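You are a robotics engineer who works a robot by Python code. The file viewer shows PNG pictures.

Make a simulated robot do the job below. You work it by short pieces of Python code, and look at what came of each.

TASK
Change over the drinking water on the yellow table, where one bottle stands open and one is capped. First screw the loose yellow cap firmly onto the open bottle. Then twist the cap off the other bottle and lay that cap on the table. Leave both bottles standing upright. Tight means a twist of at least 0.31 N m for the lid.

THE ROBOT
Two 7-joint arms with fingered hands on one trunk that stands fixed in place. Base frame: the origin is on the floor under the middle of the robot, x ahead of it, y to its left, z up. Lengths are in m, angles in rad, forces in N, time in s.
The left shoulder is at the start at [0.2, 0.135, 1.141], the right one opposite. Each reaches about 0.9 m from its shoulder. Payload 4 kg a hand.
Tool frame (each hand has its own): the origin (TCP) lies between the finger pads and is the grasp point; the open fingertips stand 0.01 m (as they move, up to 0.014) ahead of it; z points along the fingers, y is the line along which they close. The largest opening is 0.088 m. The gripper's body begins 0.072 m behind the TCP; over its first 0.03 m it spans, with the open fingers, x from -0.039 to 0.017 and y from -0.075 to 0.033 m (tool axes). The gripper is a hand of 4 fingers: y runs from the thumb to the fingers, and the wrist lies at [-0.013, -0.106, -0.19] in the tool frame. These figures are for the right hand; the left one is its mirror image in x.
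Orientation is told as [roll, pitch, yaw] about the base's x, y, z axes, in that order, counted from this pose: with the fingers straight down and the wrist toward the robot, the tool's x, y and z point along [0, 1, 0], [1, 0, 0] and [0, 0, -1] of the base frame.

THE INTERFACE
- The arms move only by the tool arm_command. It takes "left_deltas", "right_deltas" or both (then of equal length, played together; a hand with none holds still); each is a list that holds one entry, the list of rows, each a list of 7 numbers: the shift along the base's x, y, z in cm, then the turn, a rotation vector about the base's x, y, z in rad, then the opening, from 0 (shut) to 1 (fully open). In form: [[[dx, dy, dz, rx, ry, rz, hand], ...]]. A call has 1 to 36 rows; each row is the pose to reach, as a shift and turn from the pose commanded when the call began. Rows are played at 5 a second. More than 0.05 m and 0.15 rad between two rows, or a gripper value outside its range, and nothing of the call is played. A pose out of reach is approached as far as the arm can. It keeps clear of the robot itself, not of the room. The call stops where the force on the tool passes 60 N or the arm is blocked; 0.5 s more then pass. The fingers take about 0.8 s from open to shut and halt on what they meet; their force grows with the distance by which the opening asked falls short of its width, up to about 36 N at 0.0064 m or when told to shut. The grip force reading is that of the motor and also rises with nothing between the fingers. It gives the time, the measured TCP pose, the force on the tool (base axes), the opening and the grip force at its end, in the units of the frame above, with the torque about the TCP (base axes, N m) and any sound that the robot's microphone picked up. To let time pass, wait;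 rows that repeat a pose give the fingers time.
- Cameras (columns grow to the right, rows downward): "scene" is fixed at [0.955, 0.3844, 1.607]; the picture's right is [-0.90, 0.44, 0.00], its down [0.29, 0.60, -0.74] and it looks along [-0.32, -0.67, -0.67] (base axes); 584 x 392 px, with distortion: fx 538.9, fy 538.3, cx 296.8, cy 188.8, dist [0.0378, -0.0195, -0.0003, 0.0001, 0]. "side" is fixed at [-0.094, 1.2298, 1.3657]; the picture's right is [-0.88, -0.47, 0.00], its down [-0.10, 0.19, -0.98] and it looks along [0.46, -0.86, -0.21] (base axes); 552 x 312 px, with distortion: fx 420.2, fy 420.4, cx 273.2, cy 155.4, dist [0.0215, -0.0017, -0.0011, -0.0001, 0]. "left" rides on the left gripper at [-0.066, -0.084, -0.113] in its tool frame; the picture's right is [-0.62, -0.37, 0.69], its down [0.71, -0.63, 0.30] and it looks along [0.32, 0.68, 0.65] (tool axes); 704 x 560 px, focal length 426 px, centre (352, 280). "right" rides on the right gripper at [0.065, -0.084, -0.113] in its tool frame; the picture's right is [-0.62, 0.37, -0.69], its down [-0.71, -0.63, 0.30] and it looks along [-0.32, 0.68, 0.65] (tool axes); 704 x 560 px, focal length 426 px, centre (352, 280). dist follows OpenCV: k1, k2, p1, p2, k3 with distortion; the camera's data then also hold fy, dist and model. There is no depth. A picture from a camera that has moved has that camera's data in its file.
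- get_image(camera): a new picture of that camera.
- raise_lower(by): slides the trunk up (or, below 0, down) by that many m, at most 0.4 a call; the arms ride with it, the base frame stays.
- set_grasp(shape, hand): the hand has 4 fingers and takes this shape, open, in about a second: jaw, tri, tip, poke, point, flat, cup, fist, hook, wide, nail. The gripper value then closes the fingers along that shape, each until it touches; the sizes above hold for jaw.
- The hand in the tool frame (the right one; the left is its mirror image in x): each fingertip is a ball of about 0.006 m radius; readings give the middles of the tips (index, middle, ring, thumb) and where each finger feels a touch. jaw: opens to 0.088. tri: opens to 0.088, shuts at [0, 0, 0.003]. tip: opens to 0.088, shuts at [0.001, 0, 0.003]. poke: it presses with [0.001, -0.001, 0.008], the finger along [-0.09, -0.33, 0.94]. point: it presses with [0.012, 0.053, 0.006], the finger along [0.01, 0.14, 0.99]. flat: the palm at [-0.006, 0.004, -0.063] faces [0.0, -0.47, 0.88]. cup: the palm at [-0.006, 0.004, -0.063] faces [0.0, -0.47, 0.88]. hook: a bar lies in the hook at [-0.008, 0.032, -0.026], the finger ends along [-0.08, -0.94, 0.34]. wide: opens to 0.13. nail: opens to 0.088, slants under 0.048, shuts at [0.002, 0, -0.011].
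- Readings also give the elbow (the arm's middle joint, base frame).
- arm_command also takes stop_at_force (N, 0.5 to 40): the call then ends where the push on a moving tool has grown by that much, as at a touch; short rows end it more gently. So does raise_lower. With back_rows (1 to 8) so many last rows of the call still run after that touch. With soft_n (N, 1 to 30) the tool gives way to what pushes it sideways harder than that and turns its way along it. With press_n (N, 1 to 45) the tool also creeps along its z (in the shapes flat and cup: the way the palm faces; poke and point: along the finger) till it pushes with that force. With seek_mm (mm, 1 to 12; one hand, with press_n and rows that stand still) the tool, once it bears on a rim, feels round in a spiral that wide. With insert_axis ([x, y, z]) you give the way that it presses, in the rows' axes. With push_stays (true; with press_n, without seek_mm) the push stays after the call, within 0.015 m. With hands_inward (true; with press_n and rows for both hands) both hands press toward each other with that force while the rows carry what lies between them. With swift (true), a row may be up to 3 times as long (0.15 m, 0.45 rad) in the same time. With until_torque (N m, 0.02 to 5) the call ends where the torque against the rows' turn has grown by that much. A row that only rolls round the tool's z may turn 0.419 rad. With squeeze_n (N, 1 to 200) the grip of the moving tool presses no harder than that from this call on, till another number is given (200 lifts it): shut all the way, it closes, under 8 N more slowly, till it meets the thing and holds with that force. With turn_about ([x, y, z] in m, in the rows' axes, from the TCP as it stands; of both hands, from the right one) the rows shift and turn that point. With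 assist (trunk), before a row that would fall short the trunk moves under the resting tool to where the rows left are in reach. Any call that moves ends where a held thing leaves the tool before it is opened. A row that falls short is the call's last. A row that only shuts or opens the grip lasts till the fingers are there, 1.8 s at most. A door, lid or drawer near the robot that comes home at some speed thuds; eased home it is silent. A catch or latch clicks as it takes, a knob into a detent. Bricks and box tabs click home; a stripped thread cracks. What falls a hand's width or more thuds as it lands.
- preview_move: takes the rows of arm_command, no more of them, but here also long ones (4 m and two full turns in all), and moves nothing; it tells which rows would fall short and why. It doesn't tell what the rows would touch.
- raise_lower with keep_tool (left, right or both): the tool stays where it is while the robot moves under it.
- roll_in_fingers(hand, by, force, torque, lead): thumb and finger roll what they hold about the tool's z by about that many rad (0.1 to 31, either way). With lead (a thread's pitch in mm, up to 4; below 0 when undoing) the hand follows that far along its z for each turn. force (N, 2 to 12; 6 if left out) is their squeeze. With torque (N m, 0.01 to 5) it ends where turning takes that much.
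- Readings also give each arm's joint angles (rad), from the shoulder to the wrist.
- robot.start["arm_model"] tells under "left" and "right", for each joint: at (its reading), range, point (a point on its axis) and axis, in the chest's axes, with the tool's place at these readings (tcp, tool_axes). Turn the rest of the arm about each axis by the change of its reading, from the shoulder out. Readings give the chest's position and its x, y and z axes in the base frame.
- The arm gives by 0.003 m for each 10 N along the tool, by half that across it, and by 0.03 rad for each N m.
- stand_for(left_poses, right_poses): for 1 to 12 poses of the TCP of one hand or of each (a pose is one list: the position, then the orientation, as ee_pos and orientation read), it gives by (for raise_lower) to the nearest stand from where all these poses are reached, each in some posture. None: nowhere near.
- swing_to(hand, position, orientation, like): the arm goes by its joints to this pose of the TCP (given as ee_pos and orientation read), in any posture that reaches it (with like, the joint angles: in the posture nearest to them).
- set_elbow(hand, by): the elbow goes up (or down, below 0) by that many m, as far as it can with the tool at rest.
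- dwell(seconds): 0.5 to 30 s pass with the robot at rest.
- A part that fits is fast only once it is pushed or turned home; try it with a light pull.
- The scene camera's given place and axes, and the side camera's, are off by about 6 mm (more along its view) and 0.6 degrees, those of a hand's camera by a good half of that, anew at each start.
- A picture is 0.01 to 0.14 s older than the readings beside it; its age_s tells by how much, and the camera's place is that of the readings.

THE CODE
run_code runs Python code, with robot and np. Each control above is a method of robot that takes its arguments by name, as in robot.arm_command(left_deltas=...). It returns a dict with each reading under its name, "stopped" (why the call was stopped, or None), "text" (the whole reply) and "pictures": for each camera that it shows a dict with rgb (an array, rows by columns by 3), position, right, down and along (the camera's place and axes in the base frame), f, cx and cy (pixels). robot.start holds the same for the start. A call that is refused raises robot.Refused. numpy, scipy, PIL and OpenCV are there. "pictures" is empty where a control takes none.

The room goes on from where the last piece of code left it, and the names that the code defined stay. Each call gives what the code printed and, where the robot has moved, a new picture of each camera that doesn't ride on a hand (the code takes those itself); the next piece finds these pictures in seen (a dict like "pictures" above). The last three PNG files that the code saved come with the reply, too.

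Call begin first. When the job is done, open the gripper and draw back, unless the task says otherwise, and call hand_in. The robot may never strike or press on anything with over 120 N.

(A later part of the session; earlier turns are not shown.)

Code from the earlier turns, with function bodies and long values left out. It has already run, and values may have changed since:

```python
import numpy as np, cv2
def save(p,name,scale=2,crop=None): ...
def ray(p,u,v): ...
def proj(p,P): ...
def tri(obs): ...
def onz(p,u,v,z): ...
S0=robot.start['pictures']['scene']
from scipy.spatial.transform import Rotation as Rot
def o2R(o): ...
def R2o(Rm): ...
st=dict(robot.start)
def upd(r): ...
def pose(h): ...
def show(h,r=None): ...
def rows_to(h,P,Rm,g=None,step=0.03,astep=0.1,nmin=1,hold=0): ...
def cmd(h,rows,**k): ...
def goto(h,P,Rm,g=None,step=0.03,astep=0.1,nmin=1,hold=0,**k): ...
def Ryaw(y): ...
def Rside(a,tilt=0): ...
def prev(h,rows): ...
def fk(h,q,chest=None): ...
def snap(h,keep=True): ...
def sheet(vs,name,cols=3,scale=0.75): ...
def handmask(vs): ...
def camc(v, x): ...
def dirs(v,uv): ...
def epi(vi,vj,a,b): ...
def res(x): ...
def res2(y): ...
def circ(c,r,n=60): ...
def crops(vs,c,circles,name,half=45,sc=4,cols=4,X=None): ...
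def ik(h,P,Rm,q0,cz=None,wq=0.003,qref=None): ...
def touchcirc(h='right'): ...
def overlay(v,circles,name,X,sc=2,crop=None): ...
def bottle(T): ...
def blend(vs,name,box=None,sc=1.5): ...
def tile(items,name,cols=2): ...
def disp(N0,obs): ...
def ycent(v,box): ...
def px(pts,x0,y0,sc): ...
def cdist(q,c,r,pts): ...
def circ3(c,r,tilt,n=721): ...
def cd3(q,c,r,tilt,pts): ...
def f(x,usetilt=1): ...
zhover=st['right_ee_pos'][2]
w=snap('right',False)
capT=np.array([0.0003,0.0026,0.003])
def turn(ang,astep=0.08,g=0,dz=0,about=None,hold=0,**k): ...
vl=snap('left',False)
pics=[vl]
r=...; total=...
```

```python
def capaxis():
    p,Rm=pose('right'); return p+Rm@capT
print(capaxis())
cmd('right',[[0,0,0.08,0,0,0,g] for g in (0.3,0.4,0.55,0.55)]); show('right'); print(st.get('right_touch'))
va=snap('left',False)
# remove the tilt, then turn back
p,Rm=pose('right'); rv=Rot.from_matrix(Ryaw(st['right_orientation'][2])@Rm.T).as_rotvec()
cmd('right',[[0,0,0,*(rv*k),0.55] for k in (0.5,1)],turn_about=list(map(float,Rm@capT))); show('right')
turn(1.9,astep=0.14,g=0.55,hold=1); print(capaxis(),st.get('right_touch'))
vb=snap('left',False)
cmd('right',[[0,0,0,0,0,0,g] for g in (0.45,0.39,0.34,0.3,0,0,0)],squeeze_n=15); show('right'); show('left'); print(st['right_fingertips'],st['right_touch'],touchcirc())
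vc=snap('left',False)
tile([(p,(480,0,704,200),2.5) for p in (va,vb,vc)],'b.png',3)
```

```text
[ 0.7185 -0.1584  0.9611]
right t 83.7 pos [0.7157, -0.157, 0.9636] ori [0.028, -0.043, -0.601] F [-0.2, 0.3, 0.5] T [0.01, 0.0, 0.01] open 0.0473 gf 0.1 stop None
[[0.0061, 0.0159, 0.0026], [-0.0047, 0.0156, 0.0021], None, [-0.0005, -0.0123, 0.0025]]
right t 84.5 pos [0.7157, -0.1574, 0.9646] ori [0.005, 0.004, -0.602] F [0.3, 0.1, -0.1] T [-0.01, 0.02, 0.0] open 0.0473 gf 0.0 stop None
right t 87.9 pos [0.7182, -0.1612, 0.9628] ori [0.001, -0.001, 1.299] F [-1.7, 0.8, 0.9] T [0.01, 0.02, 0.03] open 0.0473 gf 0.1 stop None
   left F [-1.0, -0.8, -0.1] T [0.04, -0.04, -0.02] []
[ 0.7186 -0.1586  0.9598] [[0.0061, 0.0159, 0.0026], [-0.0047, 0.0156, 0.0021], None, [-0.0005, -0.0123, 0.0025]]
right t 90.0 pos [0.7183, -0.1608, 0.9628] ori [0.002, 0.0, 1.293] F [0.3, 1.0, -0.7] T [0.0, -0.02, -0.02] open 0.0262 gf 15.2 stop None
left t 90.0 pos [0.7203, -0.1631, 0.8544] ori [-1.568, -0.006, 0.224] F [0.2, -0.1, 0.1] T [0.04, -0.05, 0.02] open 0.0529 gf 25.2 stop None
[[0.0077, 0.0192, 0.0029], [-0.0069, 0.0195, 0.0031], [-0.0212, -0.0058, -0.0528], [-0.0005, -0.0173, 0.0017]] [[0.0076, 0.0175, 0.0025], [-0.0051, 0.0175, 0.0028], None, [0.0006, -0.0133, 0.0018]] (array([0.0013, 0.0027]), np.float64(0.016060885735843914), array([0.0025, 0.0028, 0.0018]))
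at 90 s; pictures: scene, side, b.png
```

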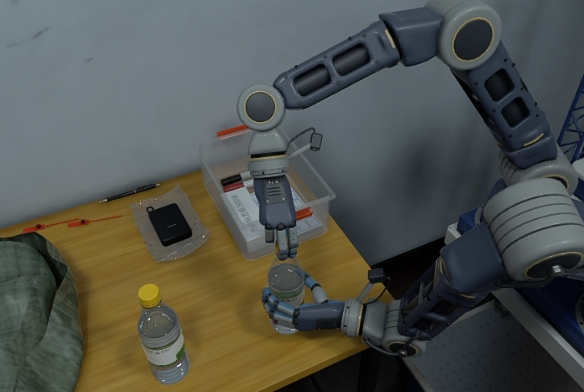

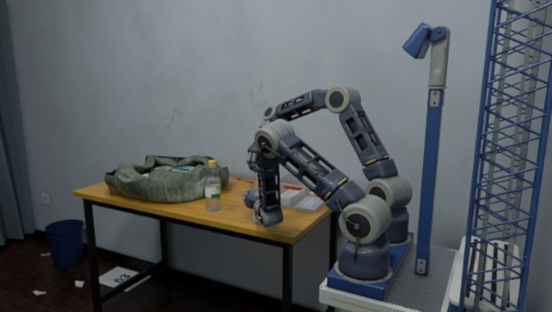

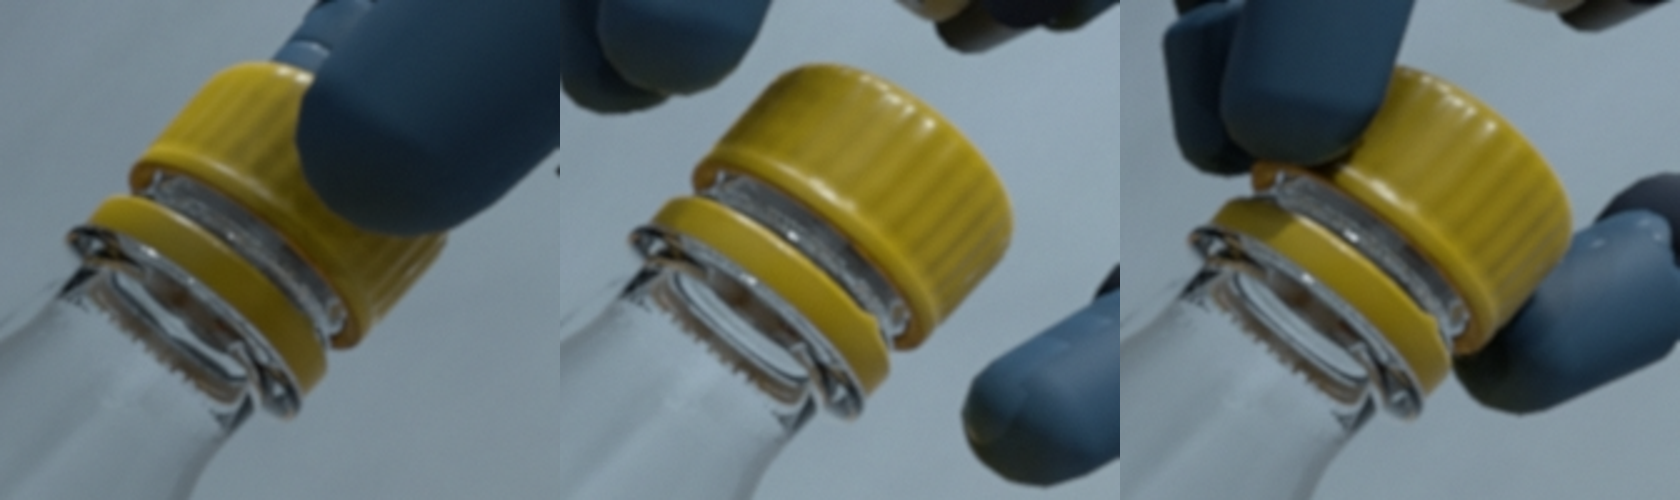

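```python
def upd(r):
    for k in list(st):
        if 'touch' in k or 'mean force' in k or 'sound' in k: del st[k]
    for k,v in r.items():
        if k!='pictures': st[k]=v
    return r
known=set(st)
def extra(r): 
    return [l for l in r['text'].split('\n') if not l.startswith(('left_','right_','clock','chest','trunk'))]
def regrip(back,up=0.0015,sq=20):
    cmd('right',[[0,0,0.03,0,0,0,g] for g in (0.3,0.4,0.55,0.55)])
    vo=snap('left',False)
    turn(back,astep=0.14,g=0.55,dz=up,hold=1); vo=snap('left',False)
    cmd('right',[[0,0,0,0,0,0,g] for g in (0.45,0.39,0.34,0.3,0,0,0)],squeeze_n=sq); show('right'); print(st['right_touch'])
    return vo
y0=st['right_orientation'][2]; r=turn(-1.9,press_n=4,until_torque=0.2); total+=y0-st['right_orientation'][2]; print(total,extra(r))
v1=snap('left',False)
if not r['stopped']:
    v2=regrip(1.9); v3=snap('left',False)
    tile([(p,(480,0,704,200),2.5) for p in (v1,v2,v3)],'b.png',3)
else: save(v1,'b.png',5,(480,0,704,200))
```

```text
right t 95.3 pos [0.7172, -0.1574, 0.9612] ori [0.002, -0.001, -0.603] F [0.0, -0.8, 2.5] T [-0.02, 0.0, 0.07] open 0.0261 gf 15.3 stop None
   left F [0.0, 0.1, -0.5] T [0.06, -0.06, -0.03] []
3.795 ["right joints allow a turn about the tool's z of: [1.047, -3.142]"]
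right t 100.3 pos [0.7184, -0.1626, 0.9614] ori [0.003, 0.001, 1.296] F [1.0, -0.9, 0.2] T [-0.01, 0.03, 0.02] open 0.0493 gf 0.0 stop None
   left F [-0.6, -0.2, 0.1] T [0.0, -0.05, -0.03] []
right t 102.4 pos [0.7185, -0.1623, 0.9612] ori [0.003, 0.0, 1.295] F [0.5, 1.6, 0.0] T [0.03, 0.01, -0.02] open 0.0252 gf 14.0 stop None
[[0.0054, 0.0169, 0.0037], [-0.0069, 0.0167, 0.0032], None, [-0.0005, -0.0129, 0.0026]]
at 102 s; pictures: scene, side, b.png
```

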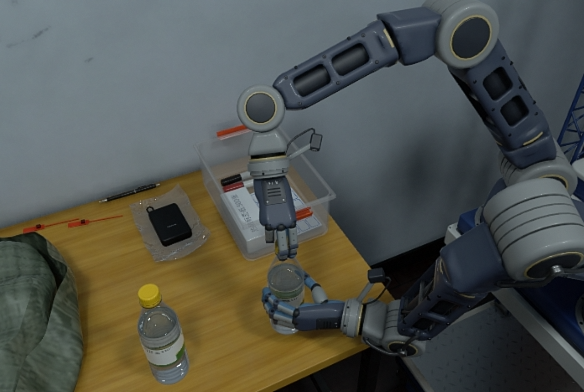

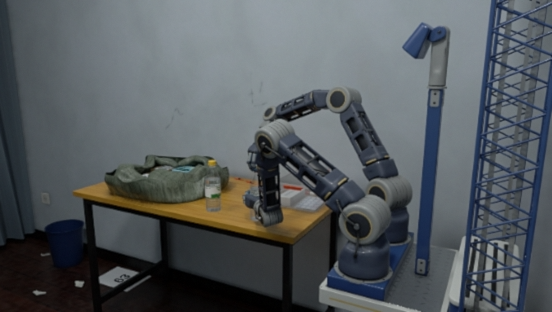

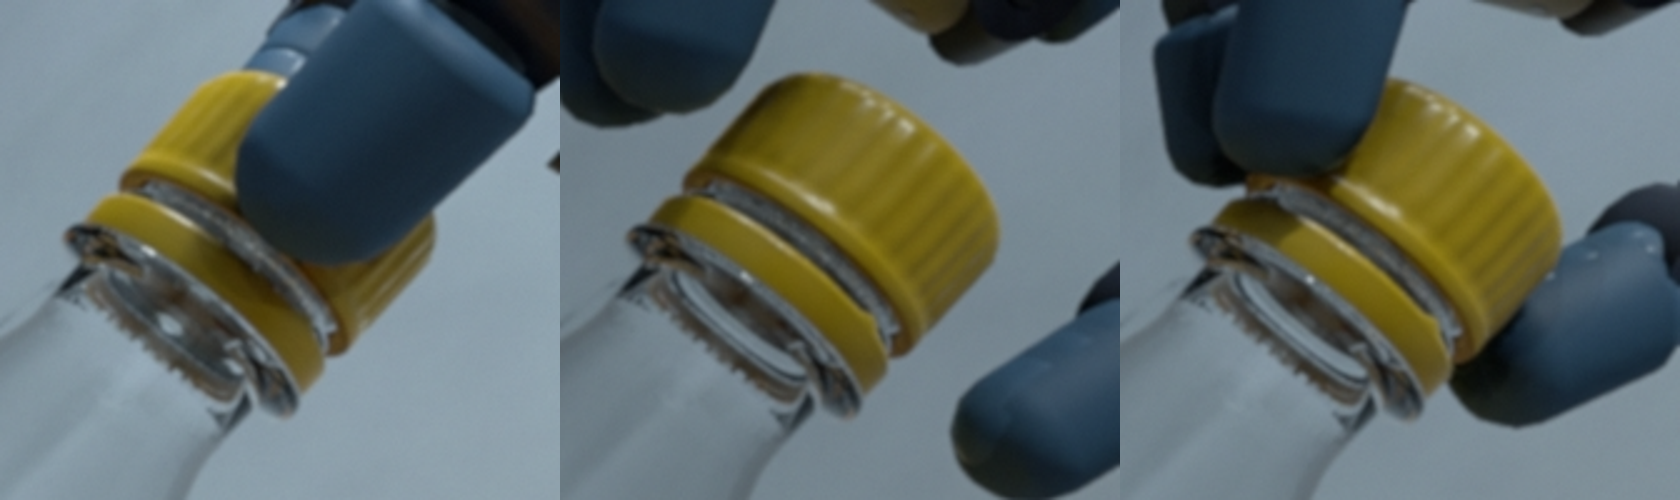

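```python
y0=st['right_orientation'][2]; r=turn(-1.9,press_n=3,until_torque=0.2); total+=y0-st['right_orientation'][2]; print(total,extra(r))
v1=snap('left',False)
if not r['stopped']:
    v2=regrip(1.9,up=0.003); v3=snap('left',False)
    tile([(p,(480,0,704,200),2.5) for p in (v1,v2,v3)],'b.png',3)
else: save(v1,'b.png',5,(480,0,704,200))
```

```text
right t 106.3 pos [0.7171, -0.158, 0.961] ori [0.003, 0.001, 0.307] F [0.7, 0.5, 0.6] T [0.02, -0.04, 0.22] open 0.024 gf 20.3 stop stopped in row 14 (right hand): the torque grew by the amount asked; the commanded pose is now the measured one
   left F [0.4, -0.8, 0.1] T [0.02, 0.0, -0.19] []
4.7829999999999995 ["right joints allow a turn about the tool's z of: [2.967, -2.269]", 'stopped in row 14 (right hand): the torque grew by the amount asked; the commanded pose is now the measured one']
at 106 s; pictures: scene, side, b.png
```

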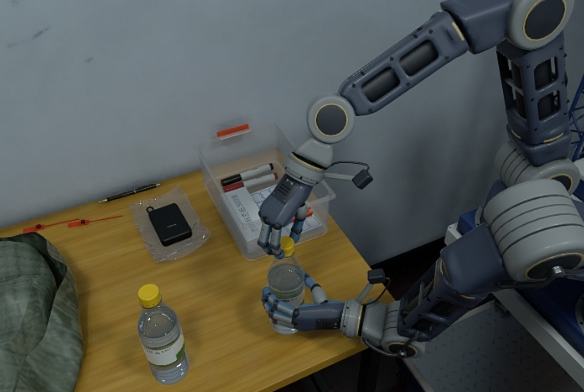

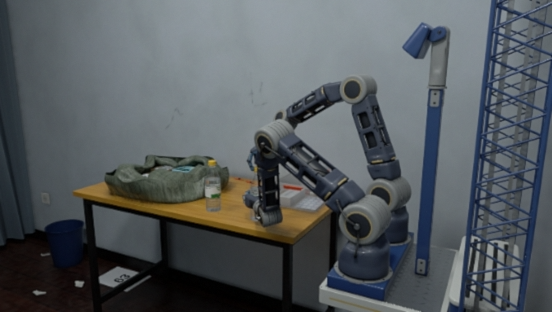

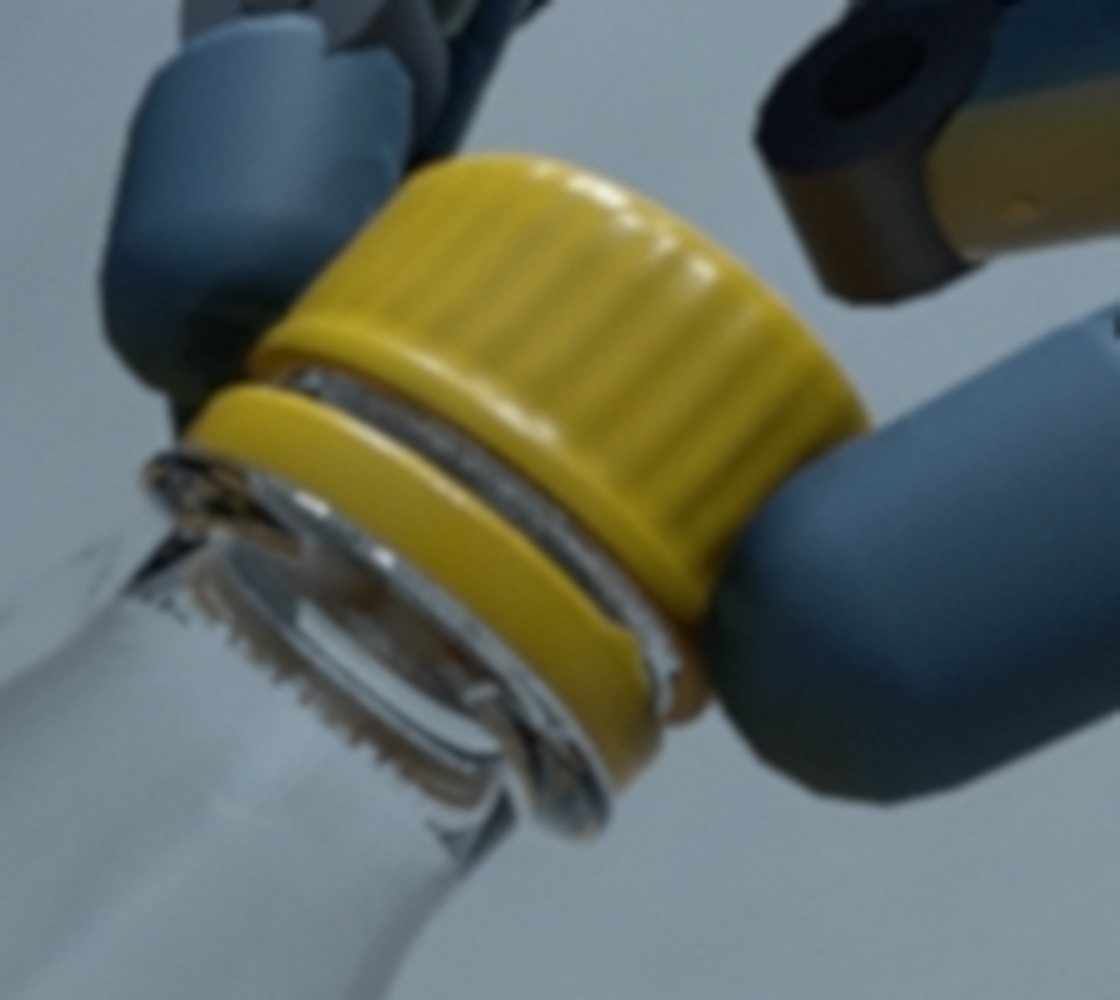

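```python
cmd('left',[[0,0,0,0,0,0,0.0]]*3,squeeze_n=32)
cmd('right',[[0,0,0,0,0,0,0.0]]*4,squeeze_n=200); show('right'); show('left')
vT0=snap('left',False)
def tq(n=3):
    a=[]
    for i in range(n):
        upd(robot.dwell(seconds=0.5)); a.append([st['right_torque'][2],st['left_torque'][2]])
    return np.mean(a,0)
for i in range(12):
    r=turn(-0.04,astep=0.02,hold=1); t=tq(2); print('  tq',t,extra(r)[1:],st['right_touch'])
    if t[0]>0.43: break
vT1=snap('left',False)
tile([(p,(480,0,704,200),3.5) for p in (vT0,vT1)],'b.png',2); blend([vT0,vT1],'a.png',sc=1.5)
```

```text
right t 107.9 pos [0.7176, -0.1585, 0.9609] ori [0.003, 0.001, 0.307] F [2.1, 0.3, 0.5] T [0.03, 0.0, 0.13] open 0.0203 gf 36.2 stop None
left t 107.9 pos [0.7205, -0.1622, 0.8555] ori [-1.568, -0.009, 0.211] F [-0.5, 0.2, 1.3] T [0.02, -0.17, -0.19] open 0.0476 gf 32.1 stop None
right t 108.6 pos [0.7174, -0.1581, 0.961] ori [0.002, -0.003, 0.269] F [1.2, -0.2, 0.3] T [0.02, -0.02, 0.18] open 0.0198 gf 36.0 stop None
   left F [-0.4, 0.7, 1.5] T [0.0, -0.16, -0.2] []
  tq [ 0.165 -0.16 ] [] [[0.0087, 0.0152, 0.0023], [-0.0087, 0.0148, 0.0023], None, [0.0008, -0.0122, 0.0023]]
right t 110.4 pos [0.7173, -0.1575, 0.9611] ori [0.006, -0.002, 0.227] F [1.2, 1.6, 0.1] T [0.01, -0.01, 0.17] open 0.0191 gf 35.9 stop None
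   left F [0.4, -0.7, 0.5] T [0.04, -0.11, -0.19] []
  tq [ 0.21 -0.18] [] [[0.0069, 0.0154, 0.0026], [-0.008, 0.0149, 0.0036], None, [-0.0001, -0.0138, 0.0026]]
right t 112.1 pos [0.7171, -0.158, 0.961] ori [0.005, -0.002, 0.19] F [0.5, 1.4, 1.9] T [0.01, -0.06, 0.24] open 0.019 gf 35.6 stop None
   left F [0.9, -1.2, 0.6] T [0.05, -0.1, -0.16] []
  tq [ 0.295 -0.275] [] [[0.003, 0.0166, 0.0023], [-0.0079, 0.0152, 0.0028], None, [0.0007, -0.0139, 0.0018]]
right t 113.9 pos [0.7156, -0.1589, 0.9615] ori [0.003, -0.003, 0.157] F [1.6, 2.5, -0.2] T [0.01, 0.01, 0.26] open 0.0196 gf 36.0 stop None
   left F [-1.3, -2.3, 0.1] T [0.07, -0.12, -0.24] []
  tq [ 0.205 -0.2  ] [] [[0.0035, 0.0165, 0.0043], [-0.008, 0.0152, 0.0034], None, [-0.0009, -0.0149, 0.002]]
right t 115.7 pos [0.7158, -0.1587, 0.961] ori [0.003, 0.001, 0.106] F [1.6, 2.3, 1.0] T [0.04, -0.04, 0.19] open 0.0197 gf 36.1 stop None
   left F [-1.9, -2.5, 0.3] T [0.03, -0.09, -0.17] []
  tq [ 0.23  -0.185] [] [[0.0039, 0.0154, 0.0031], [-0.0077, 0.016, 0.0024], None, [-0.0011, -0.013, 0.0016]]
right t 117.4 pos [0.7157, -0.1571, 0.9606] ori [0.005, 0.001, 0.067] F [1.6, 2.3, 0.9] T [0.02, -0.04, 0.22] open 0.0197 gf 36.3 stop None
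   left F [-1.1, -2.6, -0.1] T [0.08, -0.09, -0.21] []
  tq [ 0.275 -0.23 ] [] [[0.0041, 0.0168, 0.0029], [-0.0081, 0.0156, 0.0031], None, [-0.0013, -0.0144, 0.002]]
right t 119.1 pos [0.716, -0.1571, 0.9606] ori [0.005, -0.001, 0.036] F [0.8, 2.5, 0.2] T [0.04, -0.04, 0.28] open 0.0196 gf 35.5 stop None
   left F [0.7, -2.9, -0.1] T [0.07, -0.13, -0.28] []
  tq [ 0.335 -0.305] [] [[0.0041, 0.0163, 0.0035], [-0.0075, 0.0158, 0.0031], None, [-0.0013, -0.0136, 0.0021]]
right t 121.2 pos [0.7159, -0.1576, 0.9606] ori [0.001, 0.002, -0.008] F [2.8, 1.9, 0.2] T [0.02, -0.07, 0.25] open 0.0185 gf 36.2 stop None
   left F [-1.5, -1.1, 0.9] T [0.03, -0.11, -0.27] []
  tq [ 0.365 -0.325] [] [[0.0075, 0.0148, 0.0032], [-0.0017, 0.0149, 0.0031], None, [-0.0002, -0.0153, 0.0027]]
right t 123.3 pos [0.7173, -0.1577, 0.9611] ori [-0.001, 0.004, -0.045] F [1.5, 0.7, -0.2] T [0.04, -0.05, 0.38] open 0.0183 gf 36.0 stop None
   left F [-0.3, -0.3, 0.8] T [0.04, -0.08, -0.41] []
  tq [ 0.505 -0.515] [] [[0.006, 0.0145, 0.0023], [-0.0089, 0.0155, 0.0027], None, [-0.0004, -0.0144, 0.0014]]
at 124 s; pictures: scene, side, b.png, a.png
```

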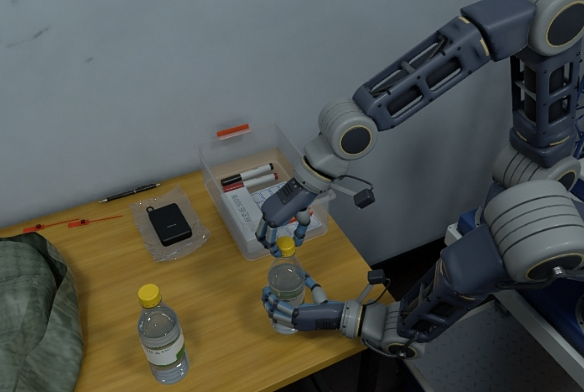

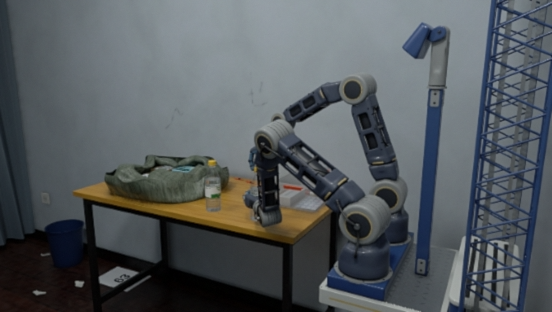

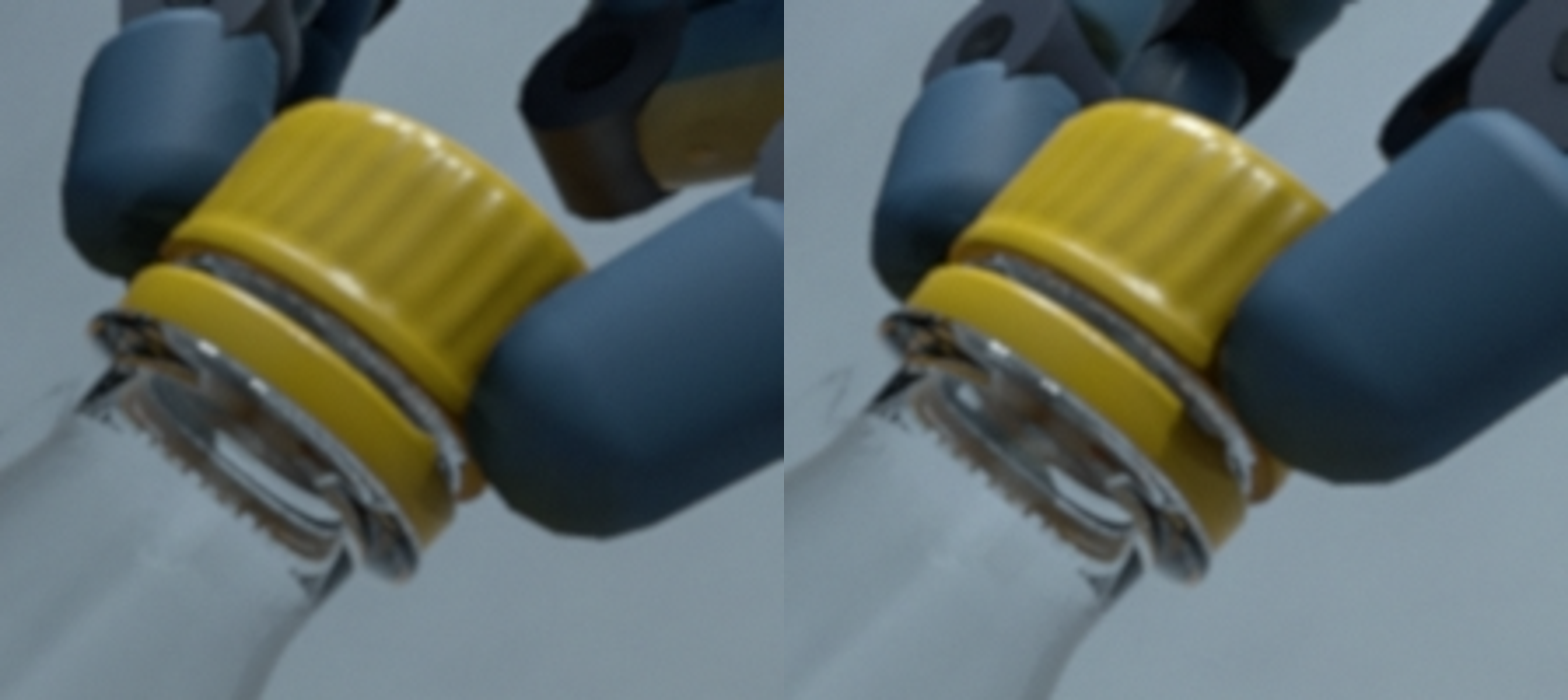

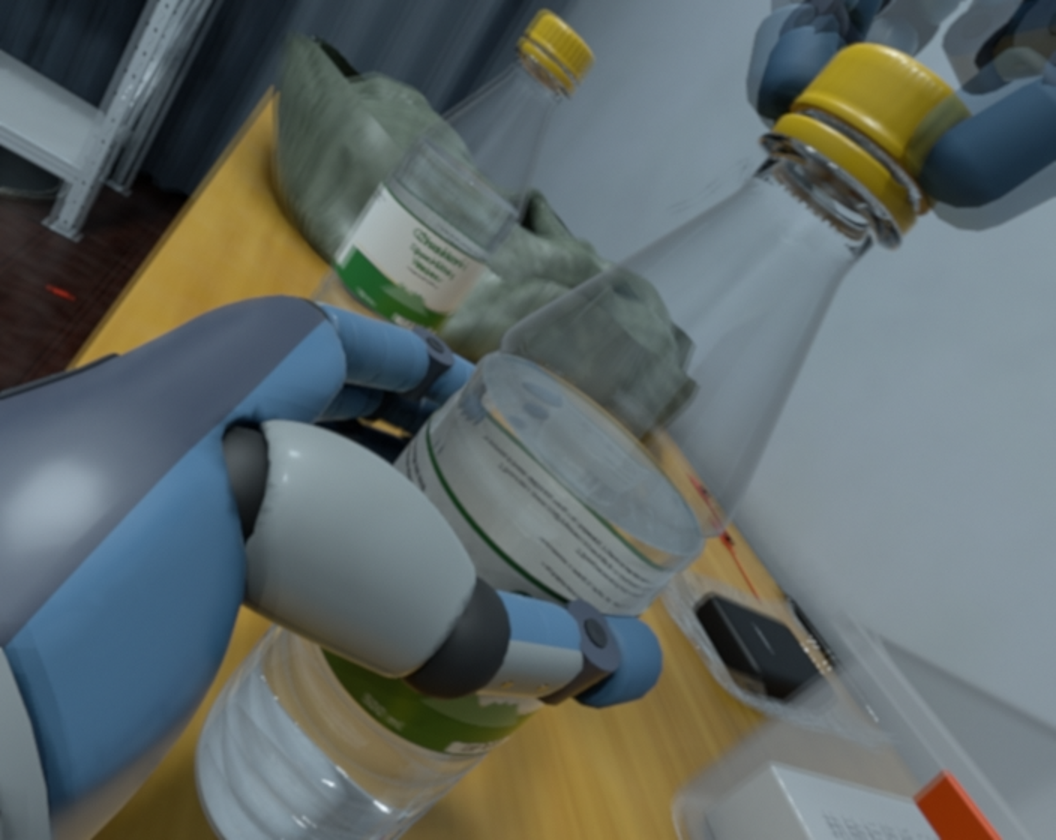

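```python
cmd('right',[[0,0,0,0,0,0,g] for g in (0.2,0.3,0.4,0.55,0.55)]); show('right'); show('left')
vo0=snap('left',False)
turn(0.65,astep=0.13,g=0.55,dz=0.003,hold=1)
cmd('right',[[0,0,0,0,0,0,g] for g in (0.45,0.39,0.34,0.3,0,0,0,0,0)],squeeze_n=200); show('right'); print(st['right_touch'], tq(2))
vT0=snap('left',False)
for i in range(12):
    r=turn(-0.03,astep=0.015,hold=1); t=tq(2); print('  tq',t,extra(r)[1:])
    if t[0]>0.45: break
vT1=snap('left',False)
print(st['right_touch'])
tile([(p,(480,0,704,200),3.5) for p in (vo0,vT0,vT1)],'b.png',2)
```

```text
right t 126.2 pos [0.7161, -0.1588, 0.9619] ori [-0.003, 0.003, -0.057] F [-0.1, 0.1, -0.4] T [0.01, 0.03, 0.01] open 0.0475 gf 0.0 stop None
left t 126.2 pos [0.7212, -0.1639, 0.8547] ori [-1.568, -0.007, 0.217] F [0.2, -1.0, -0.2] T [0.05, -0.1, -0.02] open 0.0477 gf 31.9 stop None
right t 127.9 pos [0.7159, -0.1615, 0.9653] ori [0.001, -0.006, 0.594] F [-0.5, 0.0, 0.1] T [0.0, 0.03, 0.04] open 0.0473 gf 0.1 stop None
   left F [-0.5, 0.1, 0.1] T [0.04, -0.05, -0.02] []
right t 130.1 pos [0.7162, -0.1594, 0.9632] ori [0.003, -0.01, 0.601] F [-1.1, 1.4, -0.1] T [0.09, 0.03, 0.16] open 0.022 gf 36.0 stop None
[[0.0038, 0.0179, 0.0036], [-0.0112, 0.0146, 0.0028], None, [-0.0011, -0.0129, 0.001]] [-0.07  0.08]
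right t 131.8 pos [0.7175, -0.1595, 0.9639] ori [0.0, -0.005, 0.56] F [3.2, 1.1, -0.6] T [0.06, -0.14, -0.11] open 0.0206 gf 36.0 stop None
   left F [-2.6, -0.6, 0.1] T [0.05, -0.09, 0.11] []
  tq [-0.09   0.085] []
right t 133.9 pos [0.7174, -0.1594, 0.9634] ori [0.003, -0.002, 0.529] F [0.4, 1.1, -0.4] T [0.07, -0.06, -0.11] open 0.02 gf 35.4 stop None
   left F [-0.8, -2.0, 0.7] T [0.01, -0.04, 0.14] []
  tq [-0.1   0.08] []
right t 136.0 pos [0.7174, -0.1595, 0.9636] ori [0.003, -0.005, 0.509] F [1.2, -0.1, -0.1] T [0.0, -0.07, -0.02] open 0.0223 gf 35.6 stop None
   left F [-1.8, 2.2, 1.0] T [0.04, -0.06, 0.0] []
  tq [-0.11   0.155] []
right t 137.8 pos [0.7179, -0.1588, 0.9638] ori [-0.004, -0.003, 0.493] F [5.5, 1.5, 1.8] T [-0.01, 0.01, 0.03] open 0.0012 gf 36.5 stop stopped in row 2 (right hand): the held thing left the tool; the commanded pose is now the measured one
   left F [-5.0, -0.3, 0.6] T [0.08, -0.52, 0.0] []
  tq [0.005 0.02 ] ['stopped in row 2 (right hand): the held thing left the tool; the commanded pose is now the measured one']
right t 139.8 pos [0.7199, -0.1571, 0.9662] ori [-0.004, -0.006, 0.464] F [7.9, -0.3, 2.6] T [-0.03, -0.02, 0.04] open 0.0 gf 36.0 stop None
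   left F [-6.2, 0.3, 0.3] T [0.13, -0.95, 0.0] []
  tq [ 0.065 -0.01 ] []
right t 141.6 pos [0.7201, -0.1572, 0.9662] ori [-0.007, -0.006, 0.437] F [8.3, 0.7, 3.4] T [-0.05, 0.01, 0.09] open 0.0 gf 36.0 stop None
   left F [-6.9, -0.5, -0.6] T [0.2, -1.0, 0.0] []
  tq [0.08 0.01] []
right t 143.3 pos [0.7195, -0.1577, 0.9641] ori [-0.003, -0.011, 0.408] F [8.2, 0.6, 2.4] T [-0.04, 0.02, 0.03] open 0.0 gf 36.0 stop None
   left F [-5.4, 0.2, -1.8] T [0.15, -1.0, 0.0] []
  tq [ 0.04  -0.005] []
right t 145.0 pos [0.7199, -0.1574, 0.9651] ori [-0.005, -0.004, 0.378] F [9.4, 0.3, 2.6] T [-0.05, -0.02, 0.06] open 0.0 gf 36.5 stop None
   left F [-6.9, 0.0, -0.6] T [0.19, -1.03, -0.01] []
  tq [0.07  0.015] []
right t 146.9 pos [0.7201, -0.1576, 0.9655] ori [-0.006, -0.009, 0.343] F [9.9, 0.0, 1.9] T [-0.01, -0.07, 0.03] open 0.0 gf 36.1 stop None
   left F [-6.4, 0.2, -0.7] T [0.14, -1.12, -0.02] []
  tq [0.04  0.005] []
right t 148.6 pos [0.7203, -0.1571, 0.9656] ori [-0.01, -0.008, 0.316] F [9.2, 0.4, 1.2] T [-0.03, -0.02, 0.04] open 0.0 gf 36.0 stop None
   left F [-6.7, 1.5, -1.0] T [0.16, -1.13, 0.0] []
  tq [0.07 0.  ] []
right t 150.5 pos [0.7199, -0.1587, 0.9661] ori [-0.009, -0.01, 0.285] F [8.5, 1.0, 1.8] T [-0.05, 0.02, 0.06] open 0.0 gf 36.5 stop None
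   left F [-8.3, 0.1, -0.7] T [0.17, -1.07, -0.01] []
  tq [ 0.04 -0.03] []
right t 152.4 pos [0.7203, -0.1587, 0.966] ori [-0.006, -0.013, 0.257] F [8.6, 0.6, 3.7] T [0.01, 0.01, 0.06] open 0.0 gf 36.5 stop None
   left F [-6.6, 1.5, -0.2] T [0.16, -1.12, -0.01] []
  tq [0.06  0.015] []
[[0.0059, -0.0072, 0.0001], [-0.0056, -0.0091, 0.0019], None, None]
at 153 s; pictures: scene, side, b.png
```

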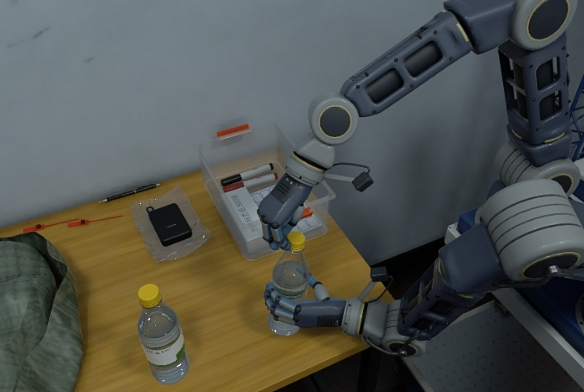

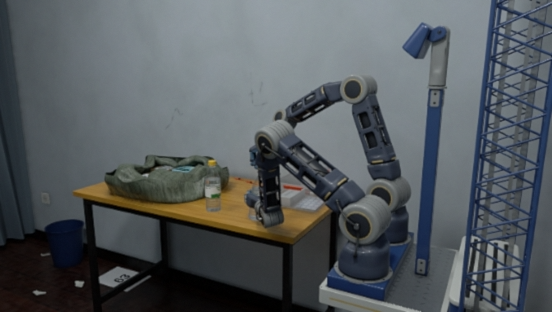

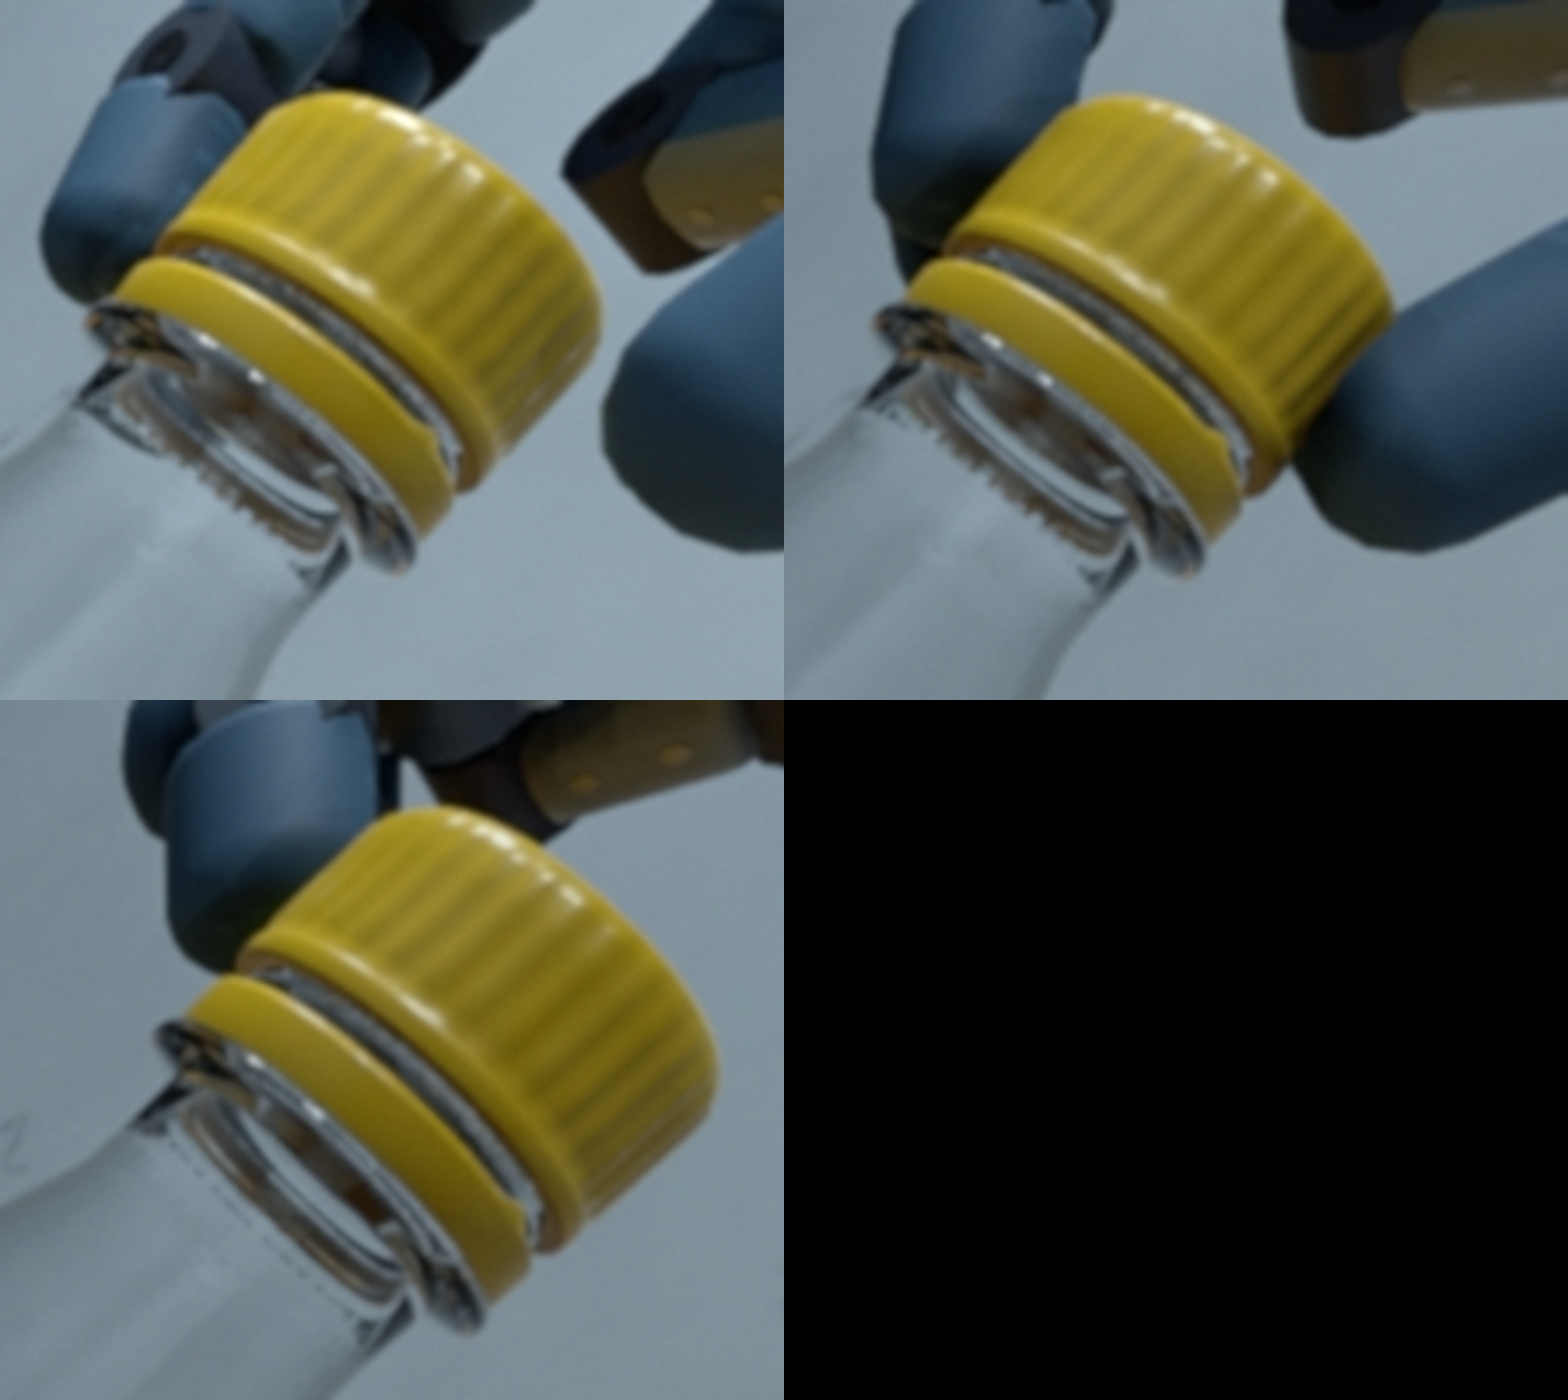

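```python
print(st['right_fingertips'],st['right_touch']); print(st['left_fingertips'],st['left_touch']); show('left')
w=snap('right',False); vl=snap('left',False); save(w,'a.png',3,(180,230,480,500)); save(vl,'b.png',1.5)
Sx=robot.get_image(camera='scene')['pictures']['scene']; save(Sx,'c.png',6,(230,190,370,350))
```

```text
[[0.0061, -0.0019, 0.0002], [-0.0081, -0.0064, -0.0022], [-0.0217, -0.0025, -0.055], [0.001, 0.0212, -0.0131]] [[0.0059, -0.0072, 0.0001], [-0.0056, -0.0091, 0.0019], None, None]
[[-0.005, 0.0283, 0.0028], [0.0095, 0.0321, 0.0033], [0.0231, 0.034, 0.0001], [0.0021, -0.0336, 0.0029]] [[-0.0052, 0.0271, -0.0003], [0.011, 0.0282, 0.0021], [0.0244, 0.0304, -0.0018], [0.0013, -0.031, -0.0018]]
left t 153.4 pos [0.7155, -0.166, 0.858] ori [-1.575, -0.049, 0.212] F [-7.4, 0.4, 0.5] T [0.19, -1.13, 0.02] open 0.045 gf 31.8 stop None
at 153 s; pictures: a.png, b.png, c.png
```

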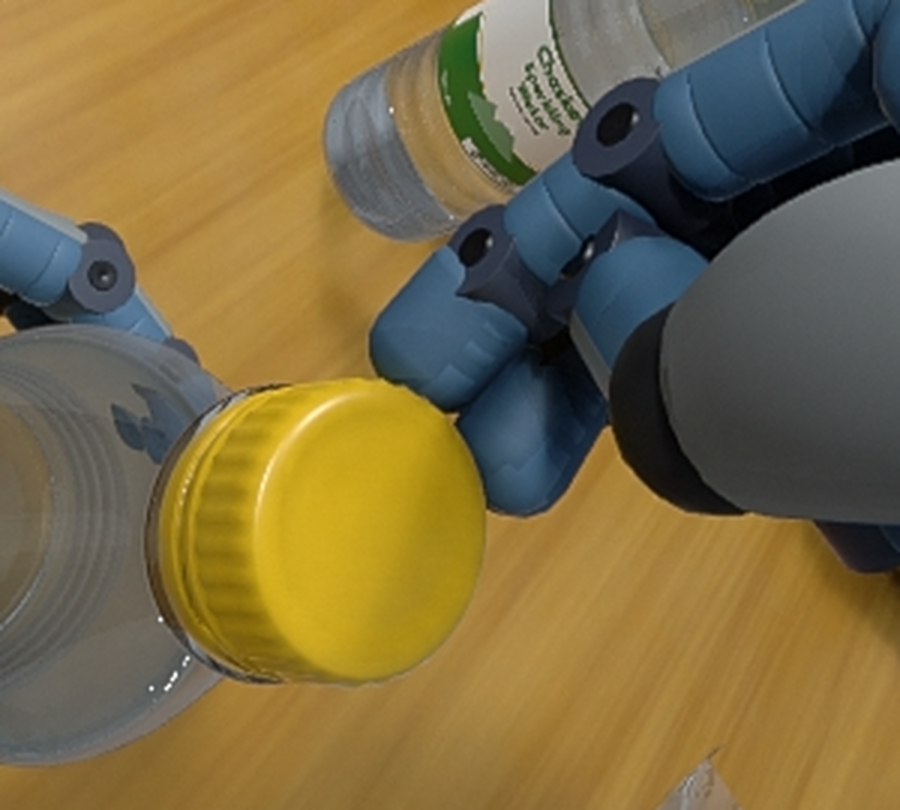

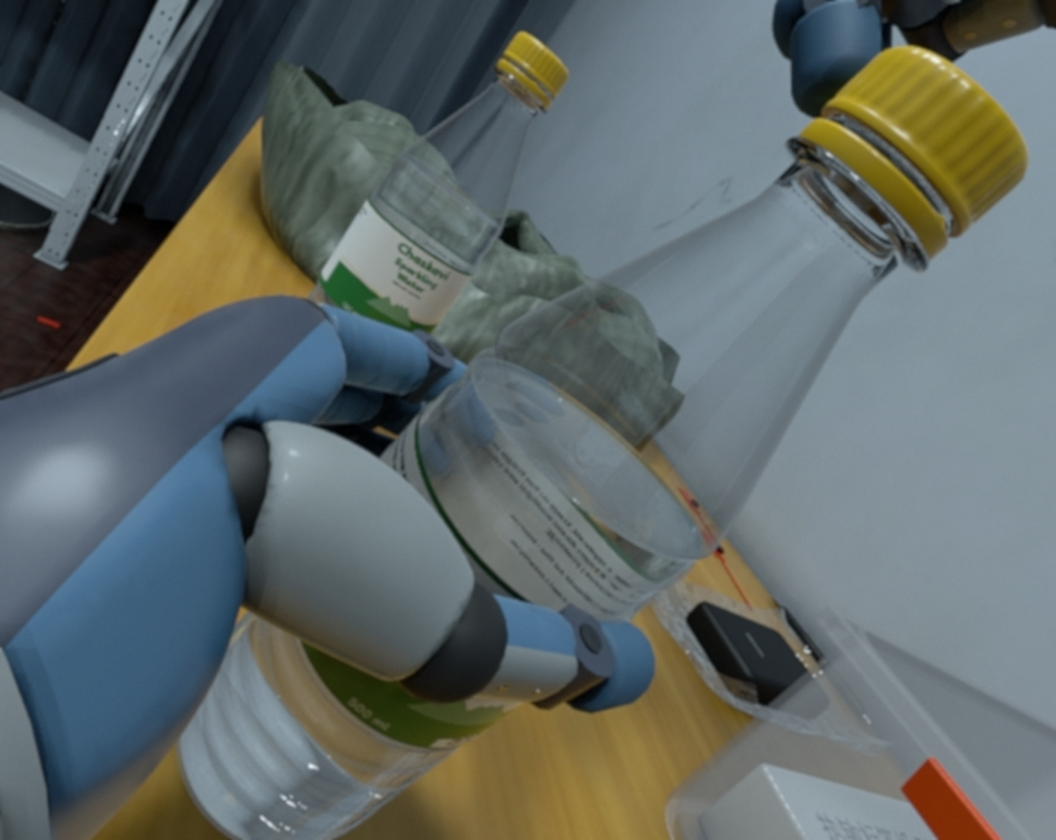

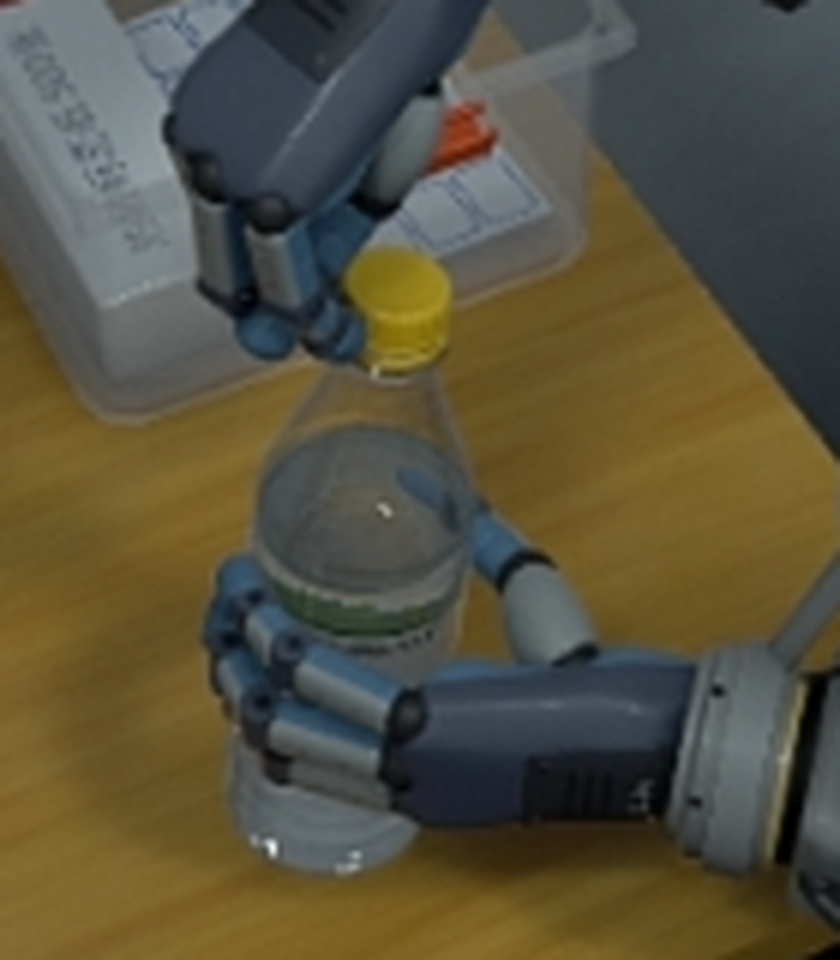

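```python
ty=pose('right')[1][:,1].copy(); ty[2]=0
cmd('right',[[*(ty*0.3*i+[0,0,0.02*i]),0,0,0,0] for i in range(1,12)]+[[*(ty*3.3+[0,0,z]),0,0,0,0] for z in (0.8,1.6,2.6,3.6,4)]); show('right'); show('left'); print(st.get('right_touch'))
cmd('right',[[0,0,0,0,0,0,g] for g in (0.3,0.55,0.55,0.55)]); show('right'); print(st['right_fingertips'])
vl=snap('left',False); blend([vT1 if False else vo0,vl],'b.png',sc=1.5)
Sx=robot.get_image(camera='scene')['pictures']['scene']; tile([(S0,(230,200,350,350),5),(Sx,(230,200,350,350),5)],'c.png')
```

```text
right t 157.0 pos [0.7493, -0.1489, 1.0029] ori [-0.003, -0.008, 0.255] F [-0.1, 0.0, 0.2] T [-0.01, -0.02, -0.02] open 0.0 gf 36.0 stop None
left t 157.0 pos [0.7182, -0.166, 0.8571] ori [-1.574, -0.016, 0.216] F [-0.4, -0.1, -4.4] T [-0.04, 0.01, 0.02] open 0.0434 gf 31.7 stop None
None
right t 159.7 pos [0.7493, -0.1489, 1.0027] ori [-0.003, -0.008, 0.257] F [0.0, -0.8, -0.7] T [0.01, 0.03, -0.02] open 0.0473 gf 0.1 stop None
[[0.008, 0.0295, 0.0033], [-0.0072, 0.0311, 0.0032], [-0.0206, -0.0059, -0.0461], [0.0001, -0.031, 0.0025]]
at 160 s; pictures: scene, side, b.png, c.png
```

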